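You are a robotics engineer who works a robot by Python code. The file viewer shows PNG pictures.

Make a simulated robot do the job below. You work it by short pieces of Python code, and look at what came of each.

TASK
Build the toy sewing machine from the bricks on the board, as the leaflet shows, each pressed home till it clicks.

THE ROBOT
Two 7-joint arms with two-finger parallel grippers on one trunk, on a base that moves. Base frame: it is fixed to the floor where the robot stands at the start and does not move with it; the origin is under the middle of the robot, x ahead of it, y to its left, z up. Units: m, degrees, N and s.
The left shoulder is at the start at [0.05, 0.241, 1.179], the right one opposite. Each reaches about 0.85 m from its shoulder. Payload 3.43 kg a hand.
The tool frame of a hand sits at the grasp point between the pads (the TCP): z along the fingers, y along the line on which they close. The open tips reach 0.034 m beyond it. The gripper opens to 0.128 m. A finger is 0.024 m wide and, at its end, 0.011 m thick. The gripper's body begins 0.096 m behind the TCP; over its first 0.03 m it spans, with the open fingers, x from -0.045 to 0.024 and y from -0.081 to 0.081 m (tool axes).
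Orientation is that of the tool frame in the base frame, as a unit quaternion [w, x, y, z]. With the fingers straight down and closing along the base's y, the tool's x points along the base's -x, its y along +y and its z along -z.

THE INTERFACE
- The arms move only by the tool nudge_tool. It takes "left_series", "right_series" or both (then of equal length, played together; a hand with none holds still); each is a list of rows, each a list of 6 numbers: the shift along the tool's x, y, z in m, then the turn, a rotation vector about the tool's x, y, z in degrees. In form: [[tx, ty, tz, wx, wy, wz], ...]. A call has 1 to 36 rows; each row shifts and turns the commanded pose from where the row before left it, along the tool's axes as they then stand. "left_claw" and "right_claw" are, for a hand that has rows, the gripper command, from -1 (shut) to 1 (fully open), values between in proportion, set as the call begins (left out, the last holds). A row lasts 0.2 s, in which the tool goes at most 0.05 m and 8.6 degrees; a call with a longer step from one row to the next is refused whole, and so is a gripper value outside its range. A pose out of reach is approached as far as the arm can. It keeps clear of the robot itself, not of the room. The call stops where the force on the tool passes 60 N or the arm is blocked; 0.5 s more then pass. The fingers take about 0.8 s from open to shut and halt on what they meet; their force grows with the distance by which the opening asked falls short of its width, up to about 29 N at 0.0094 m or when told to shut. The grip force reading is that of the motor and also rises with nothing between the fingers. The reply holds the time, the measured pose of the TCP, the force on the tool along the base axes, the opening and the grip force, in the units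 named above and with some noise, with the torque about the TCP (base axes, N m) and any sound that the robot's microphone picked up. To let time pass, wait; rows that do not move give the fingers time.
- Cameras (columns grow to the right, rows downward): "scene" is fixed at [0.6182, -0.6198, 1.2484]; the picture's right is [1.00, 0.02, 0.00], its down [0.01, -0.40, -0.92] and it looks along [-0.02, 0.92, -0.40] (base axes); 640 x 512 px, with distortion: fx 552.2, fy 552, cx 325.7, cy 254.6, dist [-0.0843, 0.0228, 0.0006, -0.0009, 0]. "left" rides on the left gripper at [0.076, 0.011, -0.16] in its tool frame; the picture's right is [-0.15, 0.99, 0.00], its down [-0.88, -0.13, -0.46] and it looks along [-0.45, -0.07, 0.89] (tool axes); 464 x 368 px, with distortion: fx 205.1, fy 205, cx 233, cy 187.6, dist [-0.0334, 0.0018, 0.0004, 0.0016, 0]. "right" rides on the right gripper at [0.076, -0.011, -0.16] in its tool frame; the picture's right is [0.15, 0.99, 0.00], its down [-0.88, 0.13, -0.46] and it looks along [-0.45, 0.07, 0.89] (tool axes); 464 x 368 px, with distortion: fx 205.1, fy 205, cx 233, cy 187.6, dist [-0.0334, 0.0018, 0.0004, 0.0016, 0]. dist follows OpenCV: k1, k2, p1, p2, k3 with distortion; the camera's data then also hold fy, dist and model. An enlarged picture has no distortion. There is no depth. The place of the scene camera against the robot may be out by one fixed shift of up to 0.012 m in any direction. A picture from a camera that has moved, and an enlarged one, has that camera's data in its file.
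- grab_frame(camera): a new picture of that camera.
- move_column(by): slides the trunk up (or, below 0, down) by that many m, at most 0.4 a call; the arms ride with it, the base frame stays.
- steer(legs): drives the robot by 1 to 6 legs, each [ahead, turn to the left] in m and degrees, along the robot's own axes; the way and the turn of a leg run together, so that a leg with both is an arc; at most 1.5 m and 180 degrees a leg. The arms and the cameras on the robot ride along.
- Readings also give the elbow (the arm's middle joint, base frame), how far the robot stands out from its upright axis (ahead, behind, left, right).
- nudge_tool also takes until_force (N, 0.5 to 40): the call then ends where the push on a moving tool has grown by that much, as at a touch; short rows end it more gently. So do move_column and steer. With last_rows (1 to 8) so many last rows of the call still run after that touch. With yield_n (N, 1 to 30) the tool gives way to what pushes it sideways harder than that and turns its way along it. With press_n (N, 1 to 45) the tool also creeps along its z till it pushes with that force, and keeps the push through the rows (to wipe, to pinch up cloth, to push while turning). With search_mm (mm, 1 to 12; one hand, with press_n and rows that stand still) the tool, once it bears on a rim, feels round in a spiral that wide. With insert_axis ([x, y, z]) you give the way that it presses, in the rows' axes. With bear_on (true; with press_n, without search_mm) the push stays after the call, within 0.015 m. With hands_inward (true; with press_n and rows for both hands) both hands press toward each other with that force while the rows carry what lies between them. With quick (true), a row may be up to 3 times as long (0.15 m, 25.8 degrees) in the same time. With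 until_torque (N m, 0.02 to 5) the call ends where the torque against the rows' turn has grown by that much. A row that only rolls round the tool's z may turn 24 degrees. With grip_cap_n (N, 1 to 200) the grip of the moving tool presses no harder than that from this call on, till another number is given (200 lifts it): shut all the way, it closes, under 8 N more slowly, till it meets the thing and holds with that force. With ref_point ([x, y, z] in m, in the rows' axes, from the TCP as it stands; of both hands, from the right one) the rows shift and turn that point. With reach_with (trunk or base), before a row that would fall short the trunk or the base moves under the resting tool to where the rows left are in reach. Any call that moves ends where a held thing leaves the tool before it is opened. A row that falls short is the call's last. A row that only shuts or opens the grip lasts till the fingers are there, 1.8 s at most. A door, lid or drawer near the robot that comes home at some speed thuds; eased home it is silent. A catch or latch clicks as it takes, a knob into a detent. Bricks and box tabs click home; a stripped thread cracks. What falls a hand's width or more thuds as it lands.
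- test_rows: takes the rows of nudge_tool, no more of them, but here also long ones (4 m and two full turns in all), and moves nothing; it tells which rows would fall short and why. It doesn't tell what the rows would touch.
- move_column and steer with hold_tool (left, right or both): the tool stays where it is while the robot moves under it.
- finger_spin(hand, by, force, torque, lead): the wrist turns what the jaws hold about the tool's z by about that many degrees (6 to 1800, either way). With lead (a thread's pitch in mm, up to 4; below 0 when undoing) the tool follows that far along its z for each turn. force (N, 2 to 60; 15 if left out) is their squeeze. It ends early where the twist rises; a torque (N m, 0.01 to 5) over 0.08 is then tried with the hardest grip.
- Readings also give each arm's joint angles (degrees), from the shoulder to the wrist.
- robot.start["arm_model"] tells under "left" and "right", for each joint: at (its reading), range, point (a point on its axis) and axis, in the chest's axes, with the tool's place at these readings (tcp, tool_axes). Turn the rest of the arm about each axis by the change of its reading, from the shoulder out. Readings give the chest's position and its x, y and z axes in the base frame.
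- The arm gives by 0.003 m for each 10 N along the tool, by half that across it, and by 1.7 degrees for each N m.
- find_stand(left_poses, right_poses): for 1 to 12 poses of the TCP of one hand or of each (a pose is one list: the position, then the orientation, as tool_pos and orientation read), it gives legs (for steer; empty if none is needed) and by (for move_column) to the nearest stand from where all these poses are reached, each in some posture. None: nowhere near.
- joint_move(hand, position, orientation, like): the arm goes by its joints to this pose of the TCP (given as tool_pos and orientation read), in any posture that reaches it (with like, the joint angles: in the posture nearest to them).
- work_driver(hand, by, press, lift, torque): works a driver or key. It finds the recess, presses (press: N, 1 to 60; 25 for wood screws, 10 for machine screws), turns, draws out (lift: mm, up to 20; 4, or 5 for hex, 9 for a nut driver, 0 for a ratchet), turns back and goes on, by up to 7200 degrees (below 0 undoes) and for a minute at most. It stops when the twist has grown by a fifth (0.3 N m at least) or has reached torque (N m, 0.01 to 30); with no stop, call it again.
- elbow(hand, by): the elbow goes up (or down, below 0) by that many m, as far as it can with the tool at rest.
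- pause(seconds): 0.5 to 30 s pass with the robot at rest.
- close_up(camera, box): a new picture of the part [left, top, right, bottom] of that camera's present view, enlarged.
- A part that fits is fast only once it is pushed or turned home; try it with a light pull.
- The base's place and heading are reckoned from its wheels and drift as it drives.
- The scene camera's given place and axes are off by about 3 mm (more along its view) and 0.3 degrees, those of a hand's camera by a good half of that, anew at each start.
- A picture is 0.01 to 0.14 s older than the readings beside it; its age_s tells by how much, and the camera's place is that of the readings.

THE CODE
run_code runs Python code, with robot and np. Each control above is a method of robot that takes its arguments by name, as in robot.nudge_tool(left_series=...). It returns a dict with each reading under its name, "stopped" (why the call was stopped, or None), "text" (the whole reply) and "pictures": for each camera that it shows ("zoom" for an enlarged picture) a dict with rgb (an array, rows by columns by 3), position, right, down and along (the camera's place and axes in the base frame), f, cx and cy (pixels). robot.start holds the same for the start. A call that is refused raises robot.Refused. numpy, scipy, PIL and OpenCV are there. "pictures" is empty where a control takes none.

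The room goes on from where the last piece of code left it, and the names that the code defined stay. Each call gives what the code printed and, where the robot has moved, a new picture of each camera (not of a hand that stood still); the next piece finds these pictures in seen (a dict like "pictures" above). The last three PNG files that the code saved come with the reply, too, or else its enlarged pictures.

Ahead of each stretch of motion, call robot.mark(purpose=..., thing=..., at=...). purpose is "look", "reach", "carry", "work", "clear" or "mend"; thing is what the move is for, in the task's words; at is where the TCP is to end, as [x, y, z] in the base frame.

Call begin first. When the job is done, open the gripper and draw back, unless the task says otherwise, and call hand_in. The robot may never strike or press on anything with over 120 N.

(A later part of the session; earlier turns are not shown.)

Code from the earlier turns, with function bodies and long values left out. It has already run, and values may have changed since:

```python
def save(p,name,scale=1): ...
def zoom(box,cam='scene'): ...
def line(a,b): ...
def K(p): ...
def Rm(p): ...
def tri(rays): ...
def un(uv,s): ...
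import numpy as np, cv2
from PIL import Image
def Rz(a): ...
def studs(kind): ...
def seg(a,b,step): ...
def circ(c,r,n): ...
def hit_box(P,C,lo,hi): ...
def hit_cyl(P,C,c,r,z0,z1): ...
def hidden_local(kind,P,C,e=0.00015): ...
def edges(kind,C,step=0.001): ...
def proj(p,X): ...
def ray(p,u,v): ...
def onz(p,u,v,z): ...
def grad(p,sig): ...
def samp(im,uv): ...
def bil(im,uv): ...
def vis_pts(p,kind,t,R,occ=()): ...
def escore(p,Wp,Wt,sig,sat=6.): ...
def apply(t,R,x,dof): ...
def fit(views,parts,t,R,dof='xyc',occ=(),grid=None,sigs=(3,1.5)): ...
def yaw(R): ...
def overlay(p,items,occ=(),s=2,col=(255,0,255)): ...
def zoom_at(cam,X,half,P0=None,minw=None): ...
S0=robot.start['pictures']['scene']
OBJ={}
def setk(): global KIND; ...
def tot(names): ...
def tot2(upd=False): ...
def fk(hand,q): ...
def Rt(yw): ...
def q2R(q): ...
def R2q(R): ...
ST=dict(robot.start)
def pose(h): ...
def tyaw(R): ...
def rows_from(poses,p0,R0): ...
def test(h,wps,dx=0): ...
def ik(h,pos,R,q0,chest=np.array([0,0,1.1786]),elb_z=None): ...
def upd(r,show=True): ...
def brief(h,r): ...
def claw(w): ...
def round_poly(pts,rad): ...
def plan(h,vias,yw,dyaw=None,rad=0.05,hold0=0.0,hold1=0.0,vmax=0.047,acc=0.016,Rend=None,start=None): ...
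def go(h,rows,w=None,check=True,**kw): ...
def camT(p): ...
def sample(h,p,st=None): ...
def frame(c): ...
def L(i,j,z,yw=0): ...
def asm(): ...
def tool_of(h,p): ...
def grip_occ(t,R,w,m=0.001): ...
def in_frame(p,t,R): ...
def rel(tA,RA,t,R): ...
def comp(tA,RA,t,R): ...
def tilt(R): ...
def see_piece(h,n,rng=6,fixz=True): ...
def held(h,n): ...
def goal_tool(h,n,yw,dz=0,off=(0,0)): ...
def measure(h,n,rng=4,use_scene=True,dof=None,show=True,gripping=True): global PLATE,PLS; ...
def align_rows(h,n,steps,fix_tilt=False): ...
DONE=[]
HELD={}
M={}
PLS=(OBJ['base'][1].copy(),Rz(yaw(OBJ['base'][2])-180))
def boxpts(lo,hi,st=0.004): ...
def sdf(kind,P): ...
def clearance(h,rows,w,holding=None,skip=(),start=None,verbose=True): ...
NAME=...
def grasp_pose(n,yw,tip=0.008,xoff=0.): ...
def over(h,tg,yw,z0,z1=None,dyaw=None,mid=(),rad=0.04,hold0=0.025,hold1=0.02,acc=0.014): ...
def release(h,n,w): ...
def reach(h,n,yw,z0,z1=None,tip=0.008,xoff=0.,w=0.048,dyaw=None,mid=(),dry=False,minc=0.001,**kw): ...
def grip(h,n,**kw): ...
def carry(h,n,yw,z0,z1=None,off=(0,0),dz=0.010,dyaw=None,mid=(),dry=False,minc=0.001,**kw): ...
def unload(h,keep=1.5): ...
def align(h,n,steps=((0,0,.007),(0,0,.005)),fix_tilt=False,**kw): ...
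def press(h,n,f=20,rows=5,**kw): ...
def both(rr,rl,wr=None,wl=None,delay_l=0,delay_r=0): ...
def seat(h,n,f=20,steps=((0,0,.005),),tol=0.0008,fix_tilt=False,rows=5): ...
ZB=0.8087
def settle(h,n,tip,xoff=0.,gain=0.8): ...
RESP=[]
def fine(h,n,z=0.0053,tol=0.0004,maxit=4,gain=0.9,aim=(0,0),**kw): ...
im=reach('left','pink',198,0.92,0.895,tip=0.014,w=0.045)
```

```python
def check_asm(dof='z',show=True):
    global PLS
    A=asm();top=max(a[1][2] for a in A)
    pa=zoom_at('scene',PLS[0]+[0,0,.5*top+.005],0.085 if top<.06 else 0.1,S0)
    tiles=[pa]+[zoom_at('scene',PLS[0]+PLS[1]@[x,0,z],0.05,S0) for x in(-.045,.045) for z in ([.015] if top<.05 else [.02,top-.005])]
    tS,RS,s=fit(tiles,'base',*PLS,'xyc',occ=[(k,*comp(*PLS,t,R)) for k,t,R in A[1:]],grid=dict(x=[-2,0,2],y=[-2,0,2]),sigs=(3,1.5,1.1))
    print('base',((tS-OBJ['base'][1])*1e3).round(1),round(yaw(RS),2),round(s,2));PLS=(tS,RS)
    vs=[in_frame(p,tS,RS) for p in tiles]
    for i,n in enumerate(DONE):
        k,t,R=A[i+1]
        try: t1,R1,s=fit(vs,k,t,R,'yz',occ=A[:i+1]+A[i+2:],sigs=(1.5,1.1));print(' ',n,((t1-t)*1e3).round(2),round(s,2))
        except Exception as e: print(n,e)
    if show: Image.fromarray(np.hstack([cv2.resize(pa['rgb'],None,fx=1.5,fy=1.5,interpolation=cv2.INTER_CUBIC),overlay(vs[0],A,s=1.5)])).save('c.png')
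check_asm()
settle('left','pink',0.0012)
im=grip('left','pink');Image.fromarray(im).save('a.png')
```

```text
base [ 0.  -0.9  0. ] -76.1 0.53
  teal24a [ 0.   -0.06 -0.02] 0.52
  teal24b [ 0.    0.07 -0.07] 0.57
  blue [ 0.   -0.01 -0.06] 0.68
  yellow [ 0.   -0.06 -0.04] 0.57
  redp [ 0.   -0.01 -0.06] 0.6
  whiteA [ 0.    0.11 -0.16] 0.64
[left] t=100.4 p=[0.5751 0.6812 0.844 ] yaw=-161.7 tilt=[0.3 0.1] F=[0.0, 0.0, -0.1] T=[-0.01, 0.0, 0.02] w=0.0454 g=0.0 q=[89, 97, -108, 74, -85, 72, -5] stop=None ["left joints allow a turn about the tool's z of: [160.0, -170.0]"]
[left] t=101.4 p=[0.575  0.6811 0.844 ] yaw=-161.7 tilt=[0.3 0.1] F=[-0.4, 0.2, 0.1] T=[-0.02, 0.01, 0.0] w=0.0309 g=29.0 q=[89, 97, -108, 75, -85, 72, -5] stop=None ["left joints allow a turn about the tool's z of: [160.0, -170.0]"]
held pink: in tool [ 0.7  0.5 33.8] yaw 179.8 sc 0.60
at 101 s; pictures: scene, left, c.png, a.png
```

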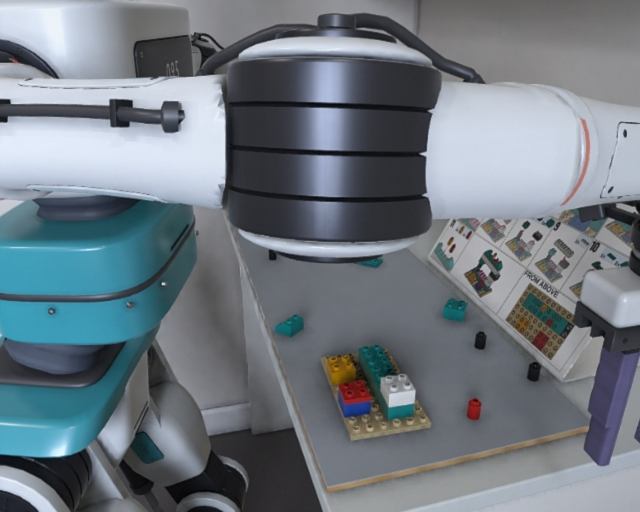

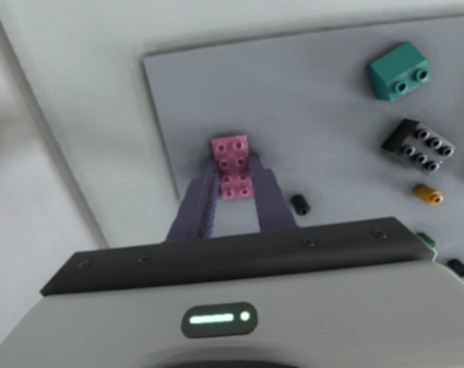

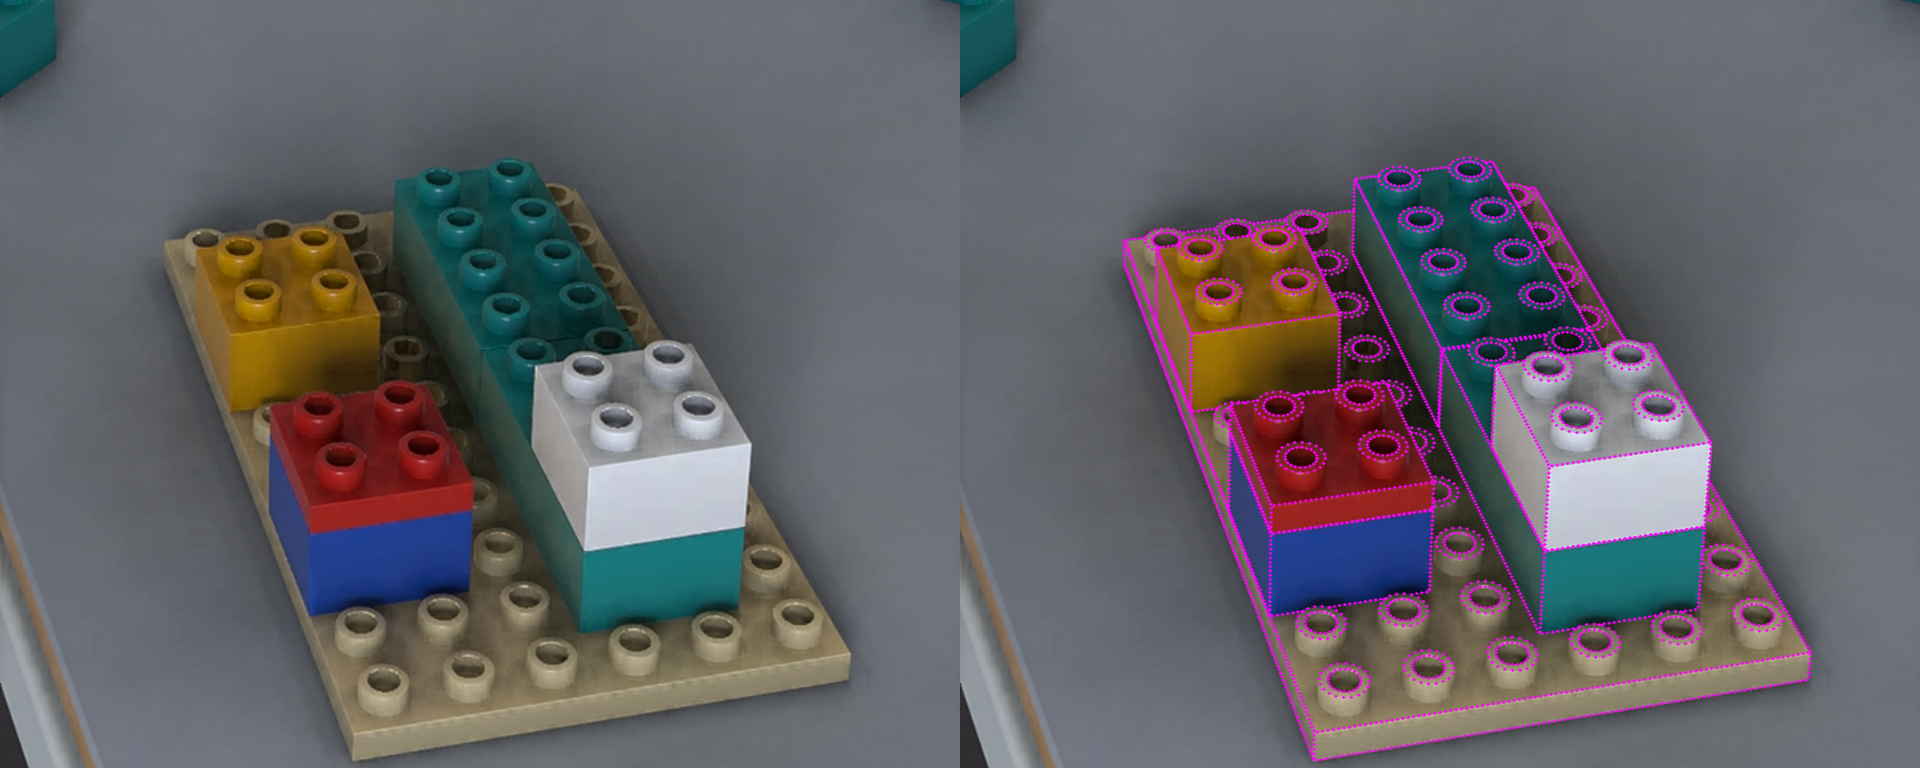

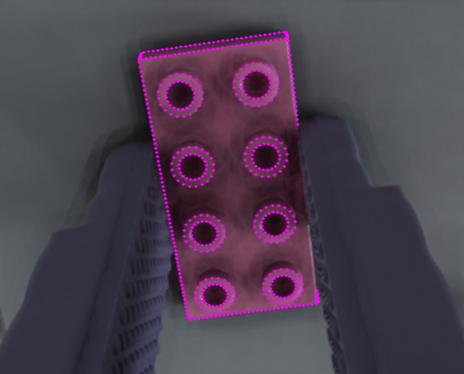

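```python
carry('left','pink',104,0.89,0.905,off=(-0.006,0),dz=0.011)
```

```text
carry pink [ 0.676  -0.0368  0.8787] 103.8 20 rows
  clear: [('held-teal24b', np.float64(6.3), '20/20'), ('held-whiteA', np.float64(6.4), '20/20'), ('held-teal24a', np.float64(6.5), '20/20'), ('fing-teal24a', np.float64(6.7), '20/20'), ('fing-teal24b', np.float64(6.8), '20/20')]
[left] t=105.9 p=[ 0.6725 -0.0329  0.8783] yaw=103.6 tilt=[-0.3  0.1] F=[0.5, 0.1, -0.2] T=[0.0, 0.02, -0.02] w=0.0309 g=28.8 q=[88, 8, -99, 96, -93, 81, 12] stop=None ["left joints allow a turn about the tool's z of: [180.0, -160.0]"]
hand : off(i,j,z) [-9.68 -1.89 11.2 ] yaw -0.67 sc 0.59 0.55; in tool [ 1.1  0.5 33.6]
scene: off [-9.68 -1.82 11.14] sc 0.52 0.57 | both: [-9.71 -1.95 11.1 ] yaw -0.69 tilt [-0.58  0.59] sc 0.56
at 106 s; pictures: scene, left, m.png
```

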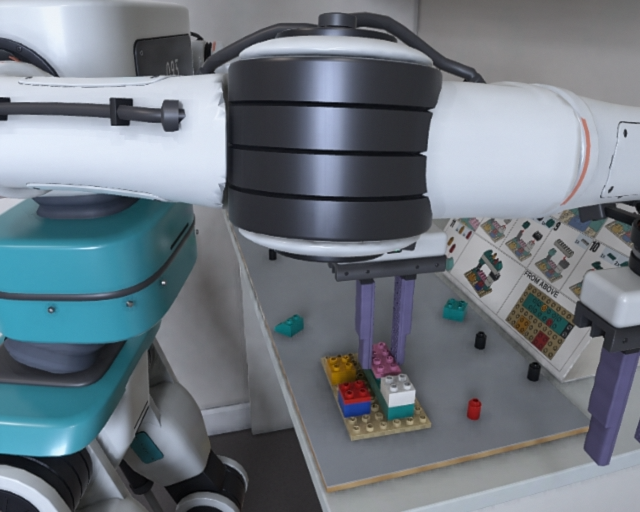

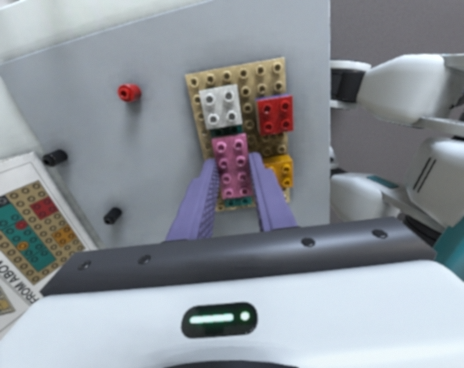

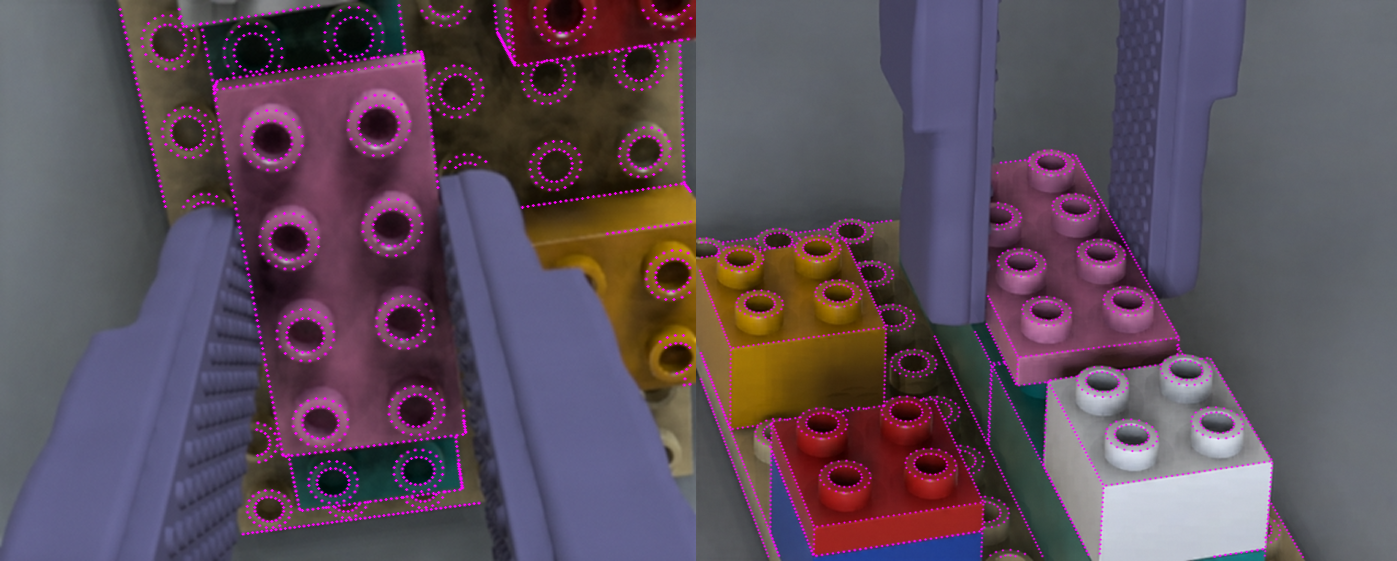

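```python
if fine('left','pink',z=0.0058,gain=0.92): print(press('left','pink',28))
```

```text
[left] t=106.6 p=[ 0.678  -0.0424  0.8743] yaw=104.1 tilt=[-0.3  0.1] F=[-0.4, 0.0, -0.5] T=[-0.01, 0.0, -0.04] w=0.0309 g=29.2 q=[87, 6, -99, 93, -93, 81, 12] stop=None ["left joints allow a turn about the tool's z of: [180.0, -160.0]"]
hand : off(i,j,z) [0.16 0.42 5.  ] yaw -0.09 sc 0.51 0.56; in tool [ 0.8  0.5 34.2]
scene: off [0.16 0.52 5.16] sc 0.51 0.57 | both: [0.31 0.56 5.29] yaw -0.03 tilt [0.14 0.28] sc 0.55
   cmd [ 8.93  1.79 -5.3 ] got [10.02  2.51 -5.8 ]
[left] t=106.9 p=[ 0.6779 -0.0425  0.8742] yaw=104.1 tilt=[-0.3  0.1] F=[-0.1, 1.2, -0.3] T=[-0.01, 0.02, 0.01] w=0.0309 g=28.9 q=[87, 6, -99, 93, -93, 81, 12] stop=None ["left joints allow a turn about the tool's z of: [180.0, -160.0]"]
hand : off(i,j,z) [0.32 0.42 4.88] yaw -0.10 sc 0.52 0.56; in tool [ 1.   0.5 34. ]
scene: off [0.32 0.44 5.01] sc 0.52 0.57 | both: [0.4  0.38 5.07] yaw -0.10 tilt [-0.06  0.23] sc 0.55
   cmd [-0.29 -0.52  0.  ] got [ 0.08 -0.18 -0.23]
[left] t=107.3 p=[ 0.6776 -0.0422  0.8734] yaw=104.1 tilt=[-0.3  0.1] F=[0.0, 0.0, -0.4] T=[0.01, 0.04, 0.01] w=0.0309 g=29.4 q=[87, 6, -99, 93, -94, 81, 12] stop=None ["left joints allow a turn about the tool's z of: [180.0, -160.0]"]
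hand : off(i,j,z) [ 0.19 -0.4   4.97] yaw -0.14 sc 0.52 0.56; in tool [ 1.1  0.4 33.8]
scene: off [ 0.19 -0.49  5.07] sc 0.52 0.57 | both: [ 0.13 -0.48  4.97] yaw -0.10 tilt [-0.44  0.35] sc 0.55
   cmd [-0.37 -0.35  0.73] got [-0.27 -0.86 -0.1 ]
[left] t=107.8 p=[ 0.6775 -0.0415  0.8758] yaw=104.5 tilt=[-0.2  0.1] F=[-0.4, 0.4, -0.5] T=[0.02, -0.01, -0.03] w=0.0309 g=28.8 q=[87, 6, -99, 93, -93, 81, 13] stop=None ["left joints allow a turn about the tool's z of: [180.0, -160.0]"]
hand : off(i,j,z) [ 0.09 -0.66  5.67] yaw 0.44 sc 0.53 0.56; in tool [ 1.1  0.6 33.8]
scene: off [ 0.09 -0.69  5.83] sc 0.52 0.57 | both: [ 0.14 -0.63  5.82] yaw 0.40 tilt [-0.32  0.36] sc 0.55
   cmd [-0.12  0.44  0.83] got [ 0.01 -0.15  0.84]
at 108 s; pictures: scene, left, m.png
```

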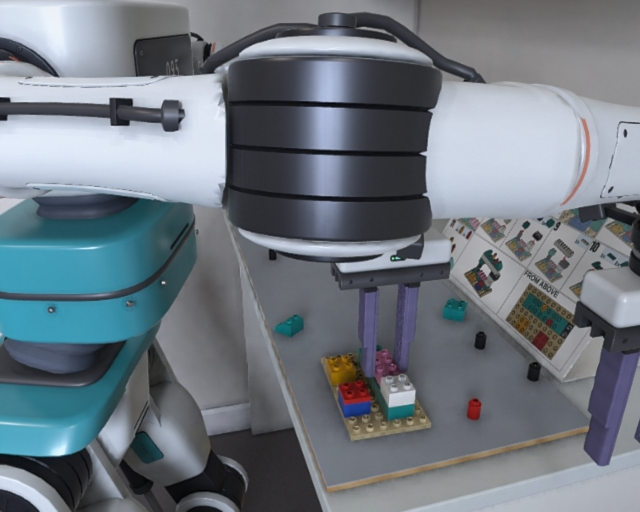

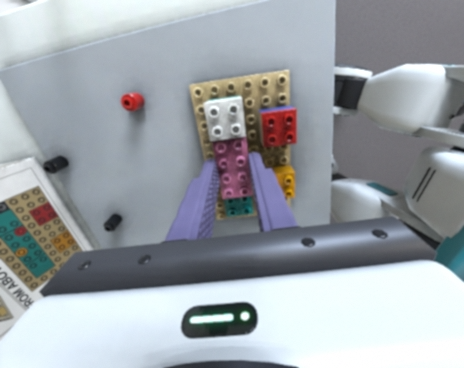

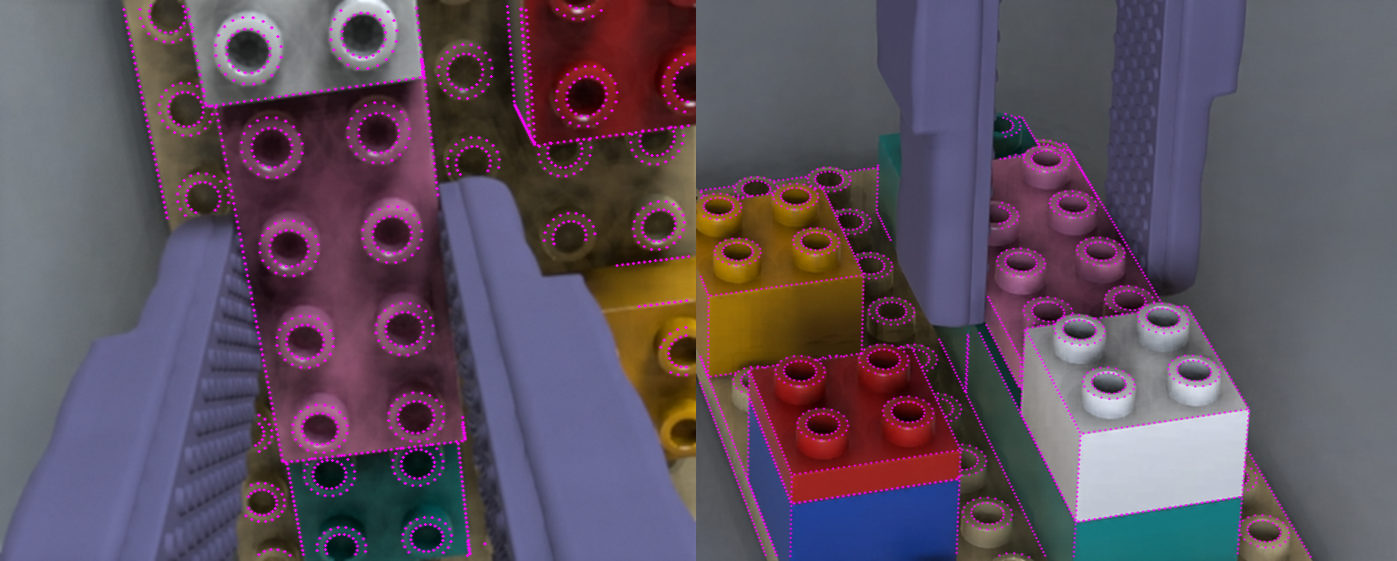

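```python
def press(h,n,f=20,rows=5,lat=0.,**kw):
    robot.mark(purpose='work',thing=NAME[n],at=goal_tool(h,n,tyaw(pose(h)[1]))[0].tolist())
    d=M[h]['tool'][1].T@np.array([*(-lat*M[h]['off'][:2]),0]);first=[float(d[0]),float(d[1]),0,0,0,0]
    r=go(h,[first]+[[0]*6]*(rows-1),check=False,press_n=f,**kw);measure(h,n,rng=1.5)
    return 'click' in r['text']
print(press('left','pink',28,rows=6,lat=0.5))
```

```text
[left] t=109.2 p=[ 0.6772 -0.0421  0.8683] yaw=104.5 tilt=[ 0. -0.] F=[-2.3, 5.1, 28.8] T=[0.14, 0.09, -0.03] w=0.0309 g=28.9 q=[86, 6, -99, 93, -94, 80, 12] stop=None ["left joints allow a turn about the tool's z of: [180.0, -160.0]", 'heard: click']
hand : off(i,j,z) [-0.12  0.   -0.19] yaw 0.13 sc 0.52 0.56; in tool [ 1.   0.5 33.9]
  plate moved in scene by [-0.4  0.3  0. ] 0.28
scene: off [-0.12  0.   -0.21] sc 0.52 0.57 | both: [-0.12 -0.05 -0.2 ] yaw 0.12 tilt [-0.4   0.07] sc 0.56
True
at 109 s; pictures: scene, left, m.png
```

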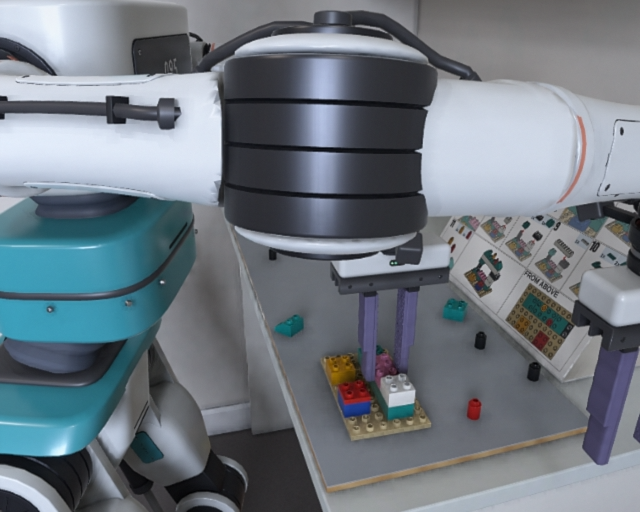

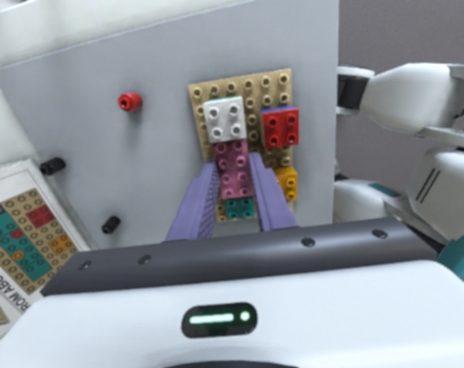

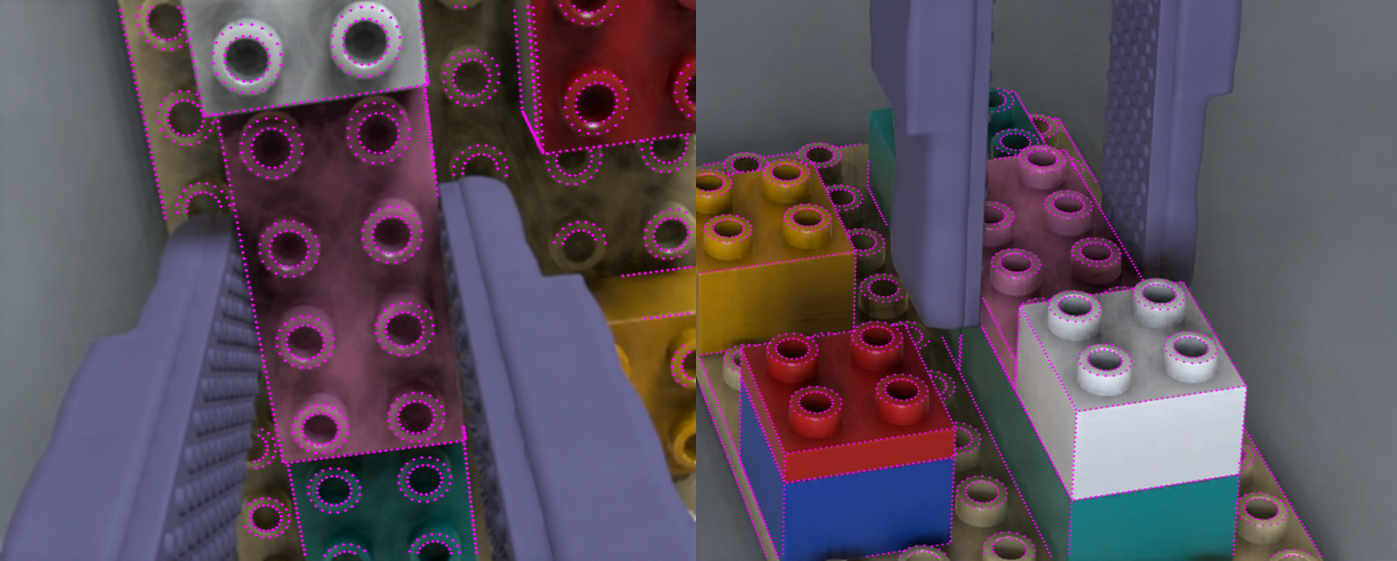

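```python
unload('left');release('left','pink',0.038)
reach('left','blk3',140,0.91,0.89,tip=0.008,w=0.032,dry=True)
reach('right','blk2',-76,0.0,0.90,tip=0.009,xoff=0.004,w=0.032,dry=True)
Image.fromarray(frame('right')['rgb']).save('a.png')
```

```text
[left] t=109.6 p=[ 0.6792 -0.0418  0.8698] yaw=104.5 tilt=[-0.2 -0. ] F=[1.1, 0.1, 2.5] T=[0.04, 0.09, -0.01] w=0.0309 g=28.6 q=[86, 6, -99, 93, -94, 81, 13] stop=None ["left joints allow a turn about the tool's z of: [180.0, -160.0]"]
[left] t=110.4 p=[ 0.6773 -0.0419  0.8682] yaw=104.5 tilt=[-0.2 -0. ] F=[-0.6, -1.0, -1.1] T=[0.01, -0.01, -0.01] w=0.0378 g=0.1 q=[86, 6, -100, 93, -94, 80, 13] stop=None ["left joints allow a turn about the tool's z of: [180.0, -160.0]"]
reach blk3 [0.4922 0.367  0.8507] 140 14 rows
  clear: [('fing-pink', np.float64(-0.5), '1/14'), ('fing-teal24b', np.float64(2.5), '1/14'), ('fing-teal24a', np.float64(2.5), '1/14'), ('fing-yellow', np.float64(7.0), '1/14'), ('fing-redp', np.float64(7.9), '1/14')]
left hand would fall short: row 9, 10, 11, 12 (row 9: joint 4 at its end (1 is at the shoulder); short by 0.03 m and 3.0 degrees; the last pose is in reach with the trunk moved by 0.05 m; with reach_with the robot looks for a place from which the rows are in reach)
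reach blk2 [ 0.876  -0.012   0.8517] -76 9 rows
  clear: [('fing-blk2', np.float64(8.2), '8/9')]
every row is in reach
at 110 s; pictures: scene, left, a.png
```

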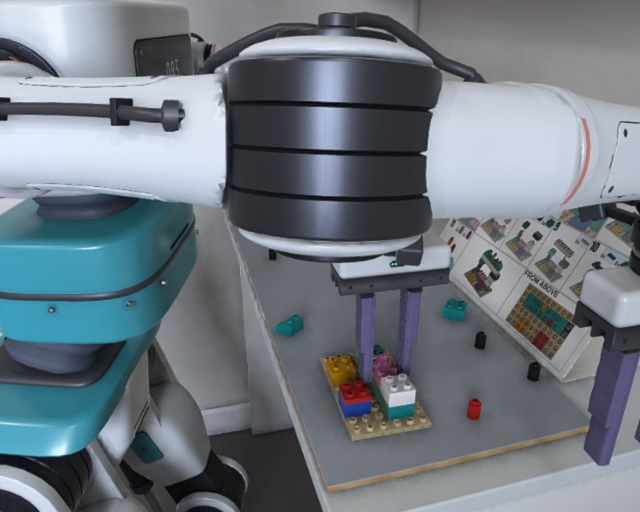

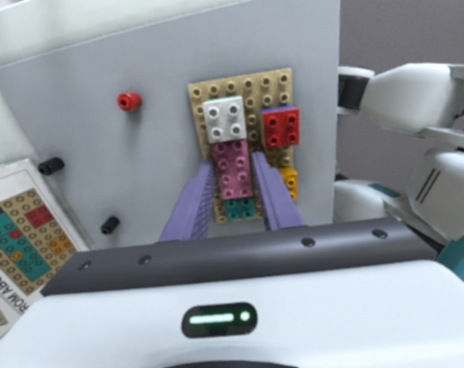

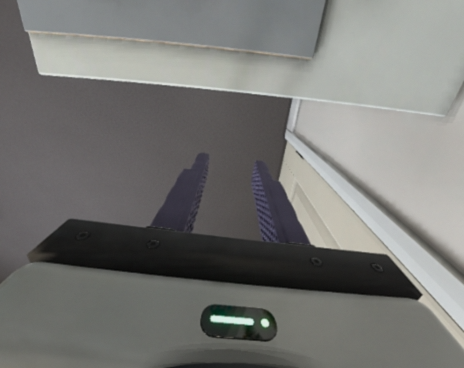

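```python
tgl,yl=grasp_pose('blk4',160,0.008);rl=over('left',tgl+[0,0,0.02],yl,0.915,0.90);clearance('left',rl,0.038)
tgr,yr=grasp_pose('blk2',-76,0.009,0.004);rr=over('right',tgr,yr,0.0,0.90);clearance('right',rr,0.034)
print(len(rl),len(rr))
robot.mark(purpose='reach',thing=NAME['blk2'],at=tgr.tolist())
both(rr,rl,wr=0.034,delay_r=len(rl)-len(rr))
im=see_piece('right','blk2');im2=see_piece('left','blk4')
Image.fromarray(np.hstack([im,im2])).save('a.png')
check_asm(show=False)
```

```text
clear: [('fing-pink', np.float64(2.5), '1/19'), ('fing-teal24b', np.float64(3.4), '1/19'), ('fing-teal24a', np.float64(3.5), '1/19'), ('fing-yellow', np.float64(4.8), '1/19'), ('fing-redp', np.float64(6.0), '1/19')]
  clear: [('fing-blk2', np.float64(9.2), '8/9')]
19 9
[right] t=114.7 p=[ 0.8748 -0.0096  0.8516] yaw=-75.8 tilt=[-0.2 -0. ] F=[0.2, 0.5, 0.3] T=[-0.01, 0.0, -0.01] w=0.0345 g=0.0 q=[85, -5, -102, 37, -84, 79, -62] stop=None ["left joints allow a turn about the tool's z of: [140.0, -200.0]", "right joints allow a turn about the tool's z of: [230.0, -110.0]"]
[left] t=114.7 p=[0.5492 0.6067 0.8696] yaw=159.7 tilt=[-0.  -0.2] F=[0.3, -0.2, 0.3] T=[0.03, 0.02, 0.0] w=0.0378 g=0.0 q=[91, 107, -104, 98, -92, 77, -29] stop=None ["left joints allow a turn about the tool's z of: [140.0, -200.0]", "right joints allow a turn about the tool's z of: [230.0, -110.0]"]
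see blk2: moved [ 1.2 -0.6  0. ] dyaw 0.0 zfree 0.8091 sc 0.53
see blk4: moved [-0.8 -0.4  0. ] dyaw 0.0 zfree 0.8088 sc 0.53
base [-0.1 -1.1  0. ] -75.73 0.52
  teal24a [ 0.   -0.06  0.11] 0.49
  teal24b [0.   0.17 0.02] 0.62
  blue [ 0.    0.04 -0.01] 0.68
  yellow [ 0.   -0.   -0.02] 0.58
  redp [ 0.   -0.01  0.01] 0.59
  whiteA [ 0.    0.04 -0.1 ] 0.62
  pink [ 0.    0.   -0.03] 0.57
at 115 s; pictures: scene, right, left, a.png
```

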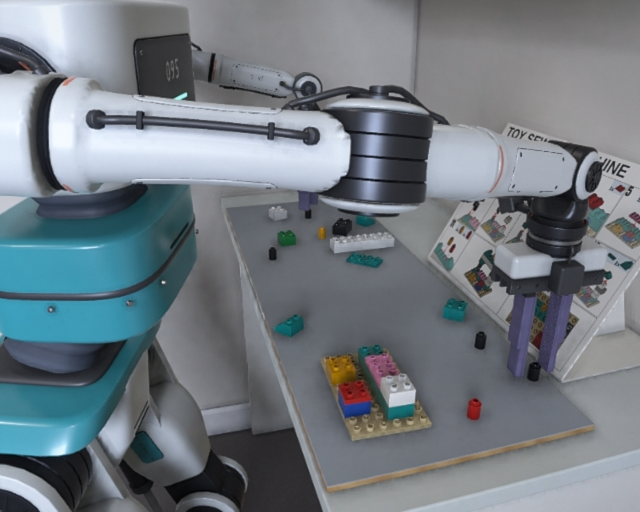

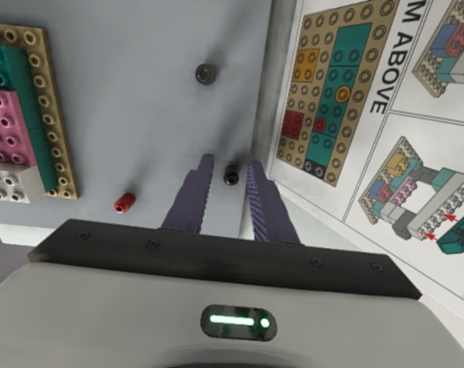

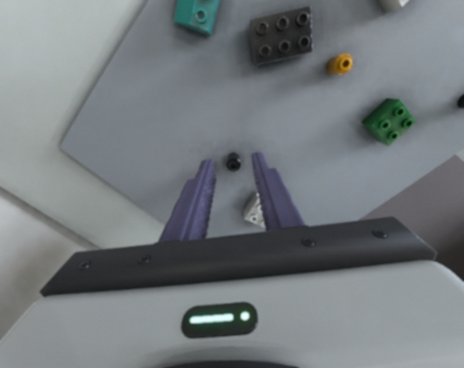

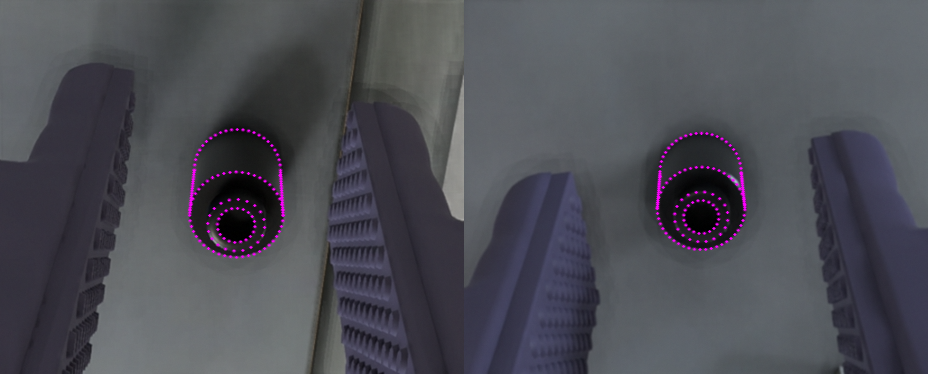

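```python
settle('right','blk2',0.009,xoff=0.004,gain=0.8)
im=grip('right','blk2');Image.fromarray(im).save('a.png')
carry('right','blk2',-76,0.905,0.915,off=(-0.003,0),dz=0.011)
```

```text
[right] t=115.3 p=[ 0.877  -0.0122  0.8519] yaw=-75.9 tilt=[-0.2 -0. ] F=[-0.4, 0.5, -0.3] T=[0.02, 0.01, -0.01] w=0.0345 g=0.0 q=[84, -5, -102, 36, -84, 79, -62] stop=None ["right joints allow a turn about the tool's z of: [230.0, -110.0]"]
[right] t=116.0 p=[ 0.877  -0.0122  0.8519] yaw=-75.9 tilt=[-0.2 -0. ] F=[-0.1, 0.3, -0.5] T=[-0.01, -0.02, 0.01] w=0.0143 g=29.1 q=[84, -5, -102, 36, -84, 79, -62] stop=None ["right joints allow a turn about the tool's z of: [230.0, -110.0]"]
held blk2: in tool [-4.2  0.1 41.3] yaw 75.9 sc 0.52
carry blk2 [6.576e-01 4.000e-04 8.869e-01] -76 10 rows
  clear: [('held-pink', np.float64(5.7), '10/10'), ('held-teal24a', np.float64(6.5), '10/10'), ('fing-pink', np.float64(9.9), '10/10')]
[right] t=118.4 p=[ 0.6567 -0.0014  0.8869] yaw=-75.9 tilt=[-0.2  0.1] F=[-0.5, 0.1, -0.3] T=[-0.01, 0.01, -0.02] w=0.0145 g=28.8 q=[94, 13, -104, 105, -89, 76, -13] stop=None ["right joints allow a turn about the tool's z of: [180.0, -160.0]"]
hand : off(i,j,z) [-1.18 -0.82 10.91] yaw 0.00 sc 0.55 0.58; in tool [-4.2  0.2 41.5]
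scene: off [-1.18 -0.5   8.82] sc 0.54 0.55 | both: [-0.5  -0.74  9.27] yaw 0.00 tilt [-0.    0.13] sc 0.54
at 118 s; pictures: scene, right, a.png, m.png
```

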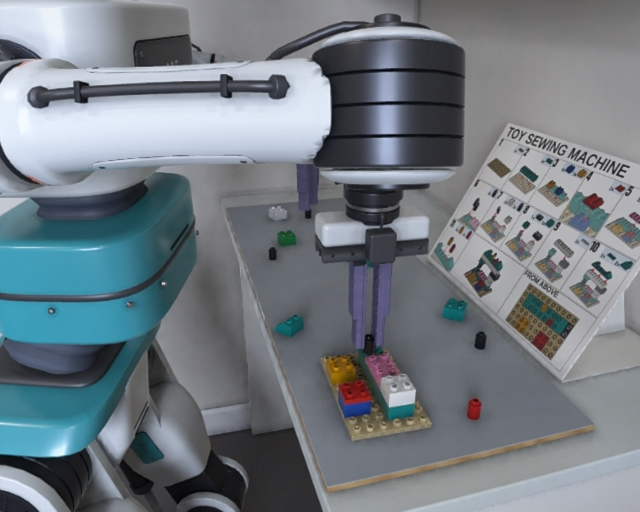

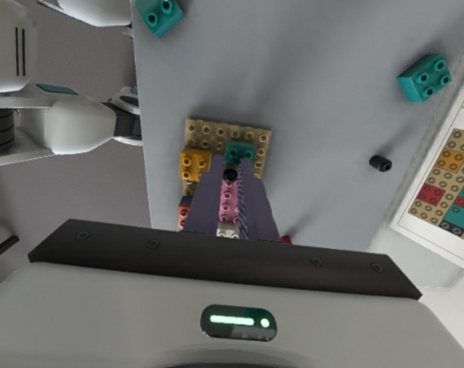

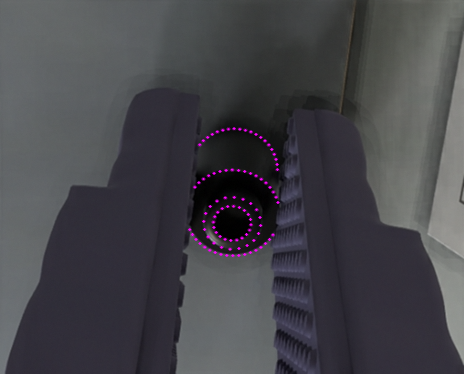

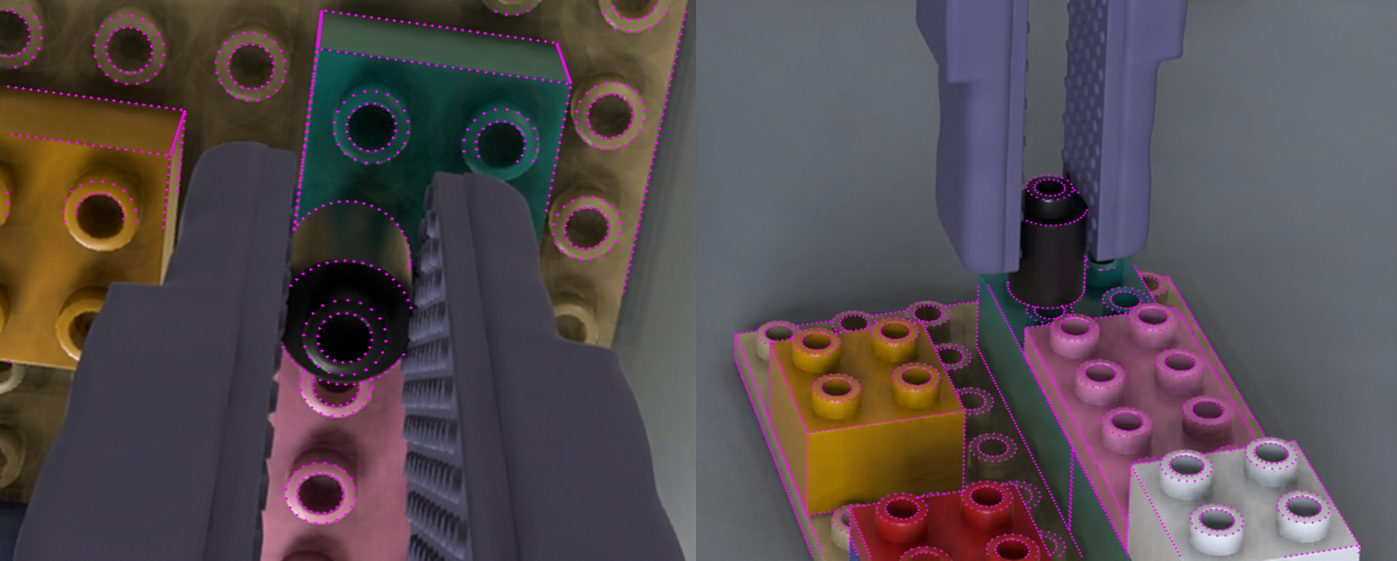

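```python
def fine(h,n,z=0.0055,tol=0.00065,maxit=3,gain=0.9,aim=(0,0),zmax=0.0078,**kw):
    def good():
        o=M[h]['off'];return np.linalg.norm(o[:2]-aim)<tol and abs(M[h]['ey'])<{'2x8':0.35,'2x4':0.6,'p2x4':0.6}.get(OBJ[n][0],1.0) and o[2]<zmax
    for it in range(maxit):
        if good(): return True
        o=M[h]['off'].copy();e=o[:2]-aim
        tgt=np.array([*(o[:2]-gain*e),z if abs(o[2]-z)>0.001 else o[2]])
        st=[tgt] if o[2]-z<0.003 else [(*(o[:2]-0.75*gain*e),(o[2]+z)/2),tgt]
        go(h,align_rows(h,n,st),check=False);measure(h,n,rng=1.5,**kw)
        RESP.append((h,tgt-o,M[h]['off']-o));print('   cmd',((tgt-o)*1e3).round(2),'got',((M[h]['off']-o)*1e3).round(2))
    return good()
if fine('right','blk2'): print(press('right','blk2',14,rows=6,lat=0.4))
```

```text
[right] t=119.0 p=[ 6.600e-01 -7.000e-04  8.827e-01] yaw=-75.9 tilt=[-0.2 -0. ] F=[-0.4, 0.5, -0.3] T=[0.01, 0.0, 0.03] w=0.0145 g=29.1 q=[94, 13, -105, 104, -90, 76, -13] stop=None ["right joints allow a turn about the tool's z of: [180.0, -160.0]"]
hand : off(i,j,z) [-1.45  0.7   5.63] yaw 0.00 sc 0.55 0.58; in tool [-4.9  0.2 43.2]
scene: off [-1.45  0.96  5.49] sc 0.55 0.55 | both: [-1.37  0.77  5.56] yaw 0.00 tilt [0.09 0.1 ] sc 0.54
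   cmd [ 0.45  0.67 -3.77] got [-0.87  1.51 -3.71]
[right] t=119.6 p=[ 6.581e-01 -8.000e-04  8.824e-01] yaw=-75.9 tilt=[-0.2 -0. ] F=[0.3, -0.1, 0.3] T=[0.04, 0.02, 0.02] w=0.0145 g=28.9 q=[94, 13, -105, 105, -90, 76, -13] stop=None ["right joints allow a turn about the tool's z of: [180.0, -160.0]"]
hand : off(i,j,z) [-1.52 -0.36  7.46] yaw 0.00 sc 0.54 0.58; in tool [-3.9 -0.  40.7]
scene: off [-1.52  0.06  4.63] sc 0.55 0.55 | both: [-0.6  -0.23  5.23] yaw 0.00 tilt [0.03 0.07] sc 0.55
   cmd [ 1.23 -0.69  0.  ] got [ 0.77 -1.   -0.32]
[right] t=120.9 p=[ 0.6593 -0.0014  0.8772] yaw=-75.9 tilt=[-0.1  0.1] F=[-1.8, -2.2, 13.6] T=[-0.1, 0.07, -0.01] w=0.0145 g=29.2 q=[93, 13, -105, 104, -90, 75, -13] stop=None ["right joints allow a turn about the tool's z of: [180.0, -160.0]", 'heard: click']
hand : off(i,j,z) [ 0.26  0.23 -0.69] yaw 0.00 sc 0.51 0.59; in tool [-5.3  0.1 43.7]
scene: off [0.26 0.13 0.33] sc 0.55 0.56 | both: [-0.09  0.18  0.09] yaw 0.00 tilt [ 0.27 -0.05] sc 0.52
True
at 121 s; pictures: scene, right, m.png
```

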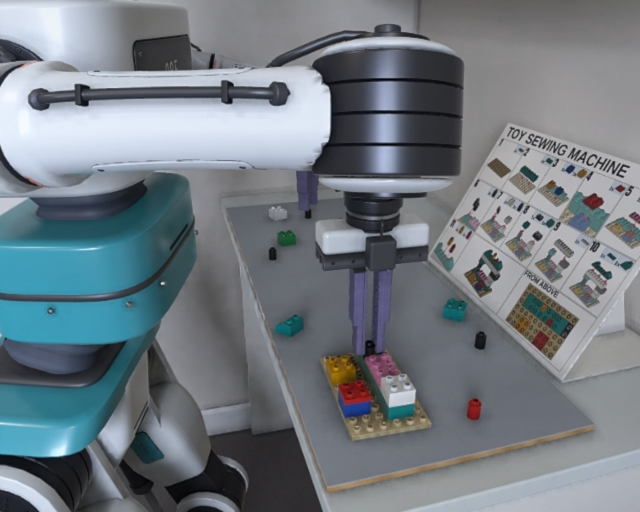

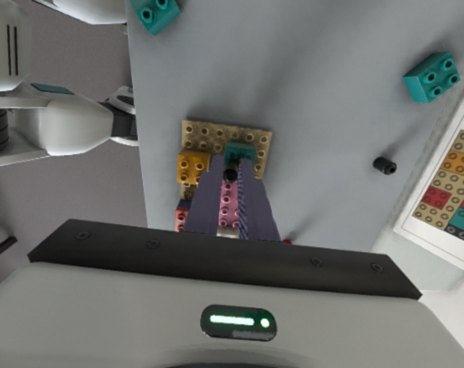

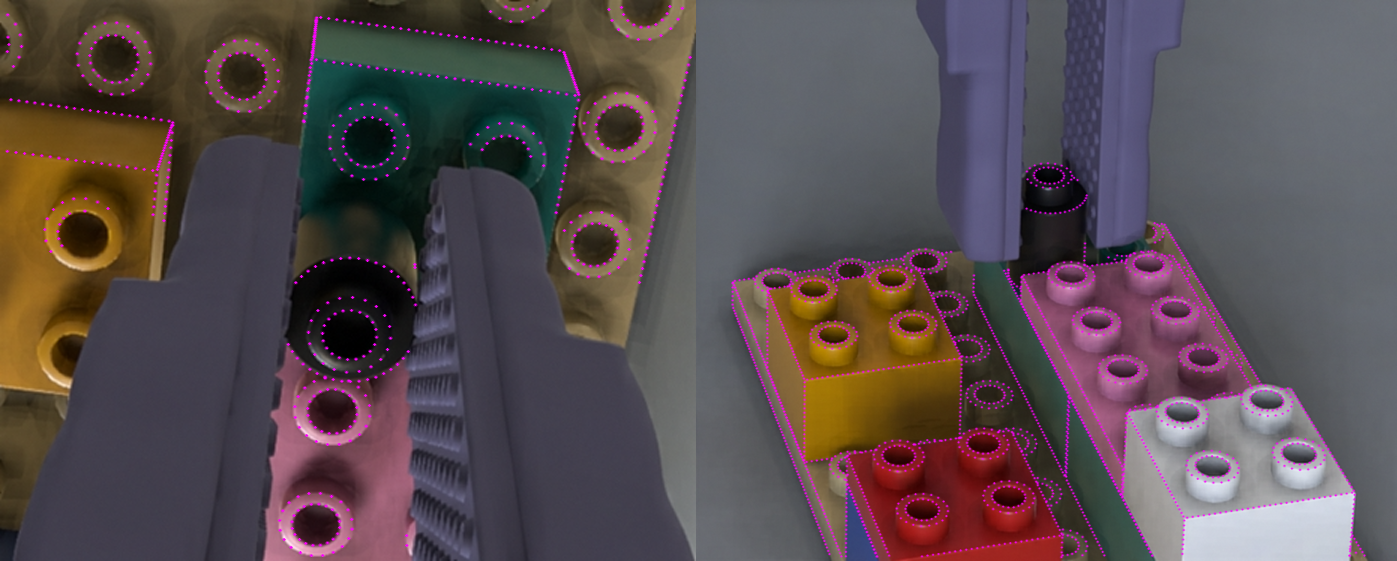

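```python
unload('right');release('right','blk2',0.032)
im=see_piece('right','blk1')
im=reach('right','blk1',-98,0.915,0.895,tip=0.009,xoff=0.001,w=0.032)
im2=grip('right','blk1');Image.fromarray(np.hstack([im,im2])).save('a.png')
carry('right','blk1',-121,0.905,0.925,off=(-0.001,0.001),dz=0.011,dry=True)
```

```text
[right] t=121.3 p=[ 0.6596 -0.0015  0.8773] yaw=-75.9 tilt=[-0.2 -0. ] F=[-1.4, -0.1, -0.1] T=[0.02, -0.02, 0.01] w=0.0145 g=29.2 q=[93, 13, -105, 105, -90, 75, -13] stop=None ["right joints allow a turn about the tool's z of: [180.0, -160.0]"]
[right] t=122.1 p=[ 0.6594 -0.0016  0.8773] yaw=-75.9 tilt=[-0.2 -0. ] F=[-0.2, 0.2, 0.7] T=[-0.01, 0.02, 0.01] w=0.0325 g=0.1 q=[93, 13, -105, 105, -90, 75, -13] stop=None ["right joints allow a turn about the tool's z of: [180.0, -160.0]"]
see blk1: moved [ 1.  -1.1  0. ] dyaw 0.0 zfree 0.8074 sc 0.63
reach blk1 [0.8248 0.0598 0.8517] -98 9 rows
  clear: [('fing-pink', np.float64(4.2), '1/9'), ('fing-teal24a', np.float64(7.0), '1/9'), ('fing-yellow', np.float64(7.1), '1/9'), ('fing-blk2', np.float64(8.2), '1/9'), ('fing-blk1', np.float64(8.2), '8/9')]
[right] t=124.3 p=[0.8234 0.0591 0.8529] yaw=-98.4 tilt=[-0.1  0.2] F=[0.3, -0.1, -0.9] T=[0.01, -0.02, -0.02] w=0.0325 g=0.1 q=[85, -9, -103, 46, -85, 78, -26] stop=None ["right joints allow a turn about the tool's z of: [200.0, -140.0]"]
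see blk1: moved [-0.7 -0.4  0. ] dyaw 0.0 zfree 0.8114 sc 0.54
[right] t=125.1 p=[0.8234 0.0589 0.8528] yaw=-98.4 tilt=[0.  0.3] F=[-0.4, -0.2, 0.4] T=[-0.04, 0.03, -0.01] w=0.0145 g=28.9 q=[85, -9, -103, 46, -85, 78, -26] stop=None ["right joints allow a turn about the tool's z of: [200.0, -140.0]"]
held blk1: in tool [ 0.4 -0.2 41.6] yaw 98.3 sc 0.52
carry blk1 [0.6727 0.0139 0.8868] -121 8 rows
  clear: [('fing-blk2', np.float64(5.9), '8/8'), ('held-teal24a', np.float64(6.8), '8/8'), ('held-blk2', np.float64(8.5), '8/8'), ('fing-pink', np.float64(10.8), '8/8')]
every row is in reach
at 125 s; pictures: scene, right, a.png
```

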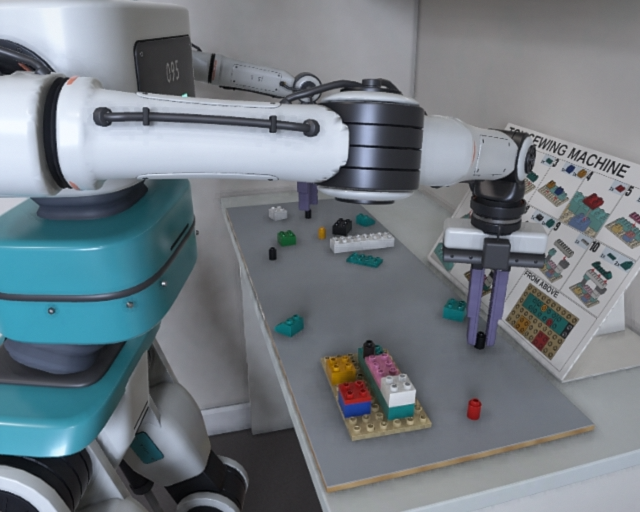

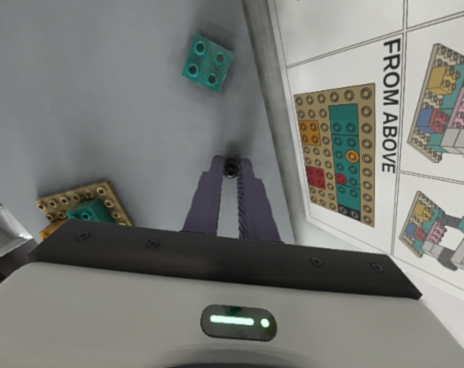

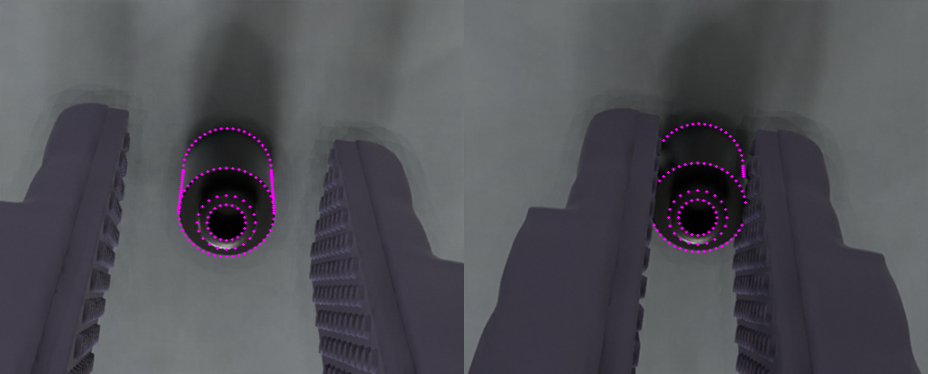

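```python
def held_z(h):
    c=np.array([0.076,0.011 if h=='left' else -0.011,-0.16]);t,R=HELD[h];z=pose(h)[0][2]-ZB
    HELD[h]=(c+(t-c)*(z-c[2])/(t[2]-c[2]),R);print('held',(HELD[h][0]*1e3).round(1))
held_z('right')
carry('right','blk1',-121,0.905,0.93,off=(-0.0015,0.0015),dz=0.010)
```

```text
held [-0.5 -0.  44.1]
carry blk1 [0.6734 0.0154 0.8883] -121 9 rows
  clear: [('held-teal24a', np.float64(5.6), '9/9'), ('fing-blk2', np.float64(7.3), '9/9'), ('held-blk2', np.float64(9.2), '8/9')]
[right] t=127.3 p=[0.674  0.0161 0.8873] yaw=-120.8 tilt=[ 0.1 -0.1] F=[0.2, 0.2, -0.6] T=[-0.01, -0.02, -0.03] w=0.0145 g=28.9 q=[95, 9, -105, 99, -87, 75, 30] stop=None ["right joints allow a turn about the tool's z of: [140.0, -200.0]"]
hand : off(i,j,z) [-1.96  3.91 11.34] yaw 0.00 sc 0.53 0.57; in tool [ 0.3 -0.1 41.9]
scene: off [-1.96  3.63  9.86] sc 0.61 0.55 | both: [-1.53  3.57 10.03] yaw 0.00 tilt [-0.27 -0.37] sc 0.56
at 127 s; pictures: scene, right, m.png
```

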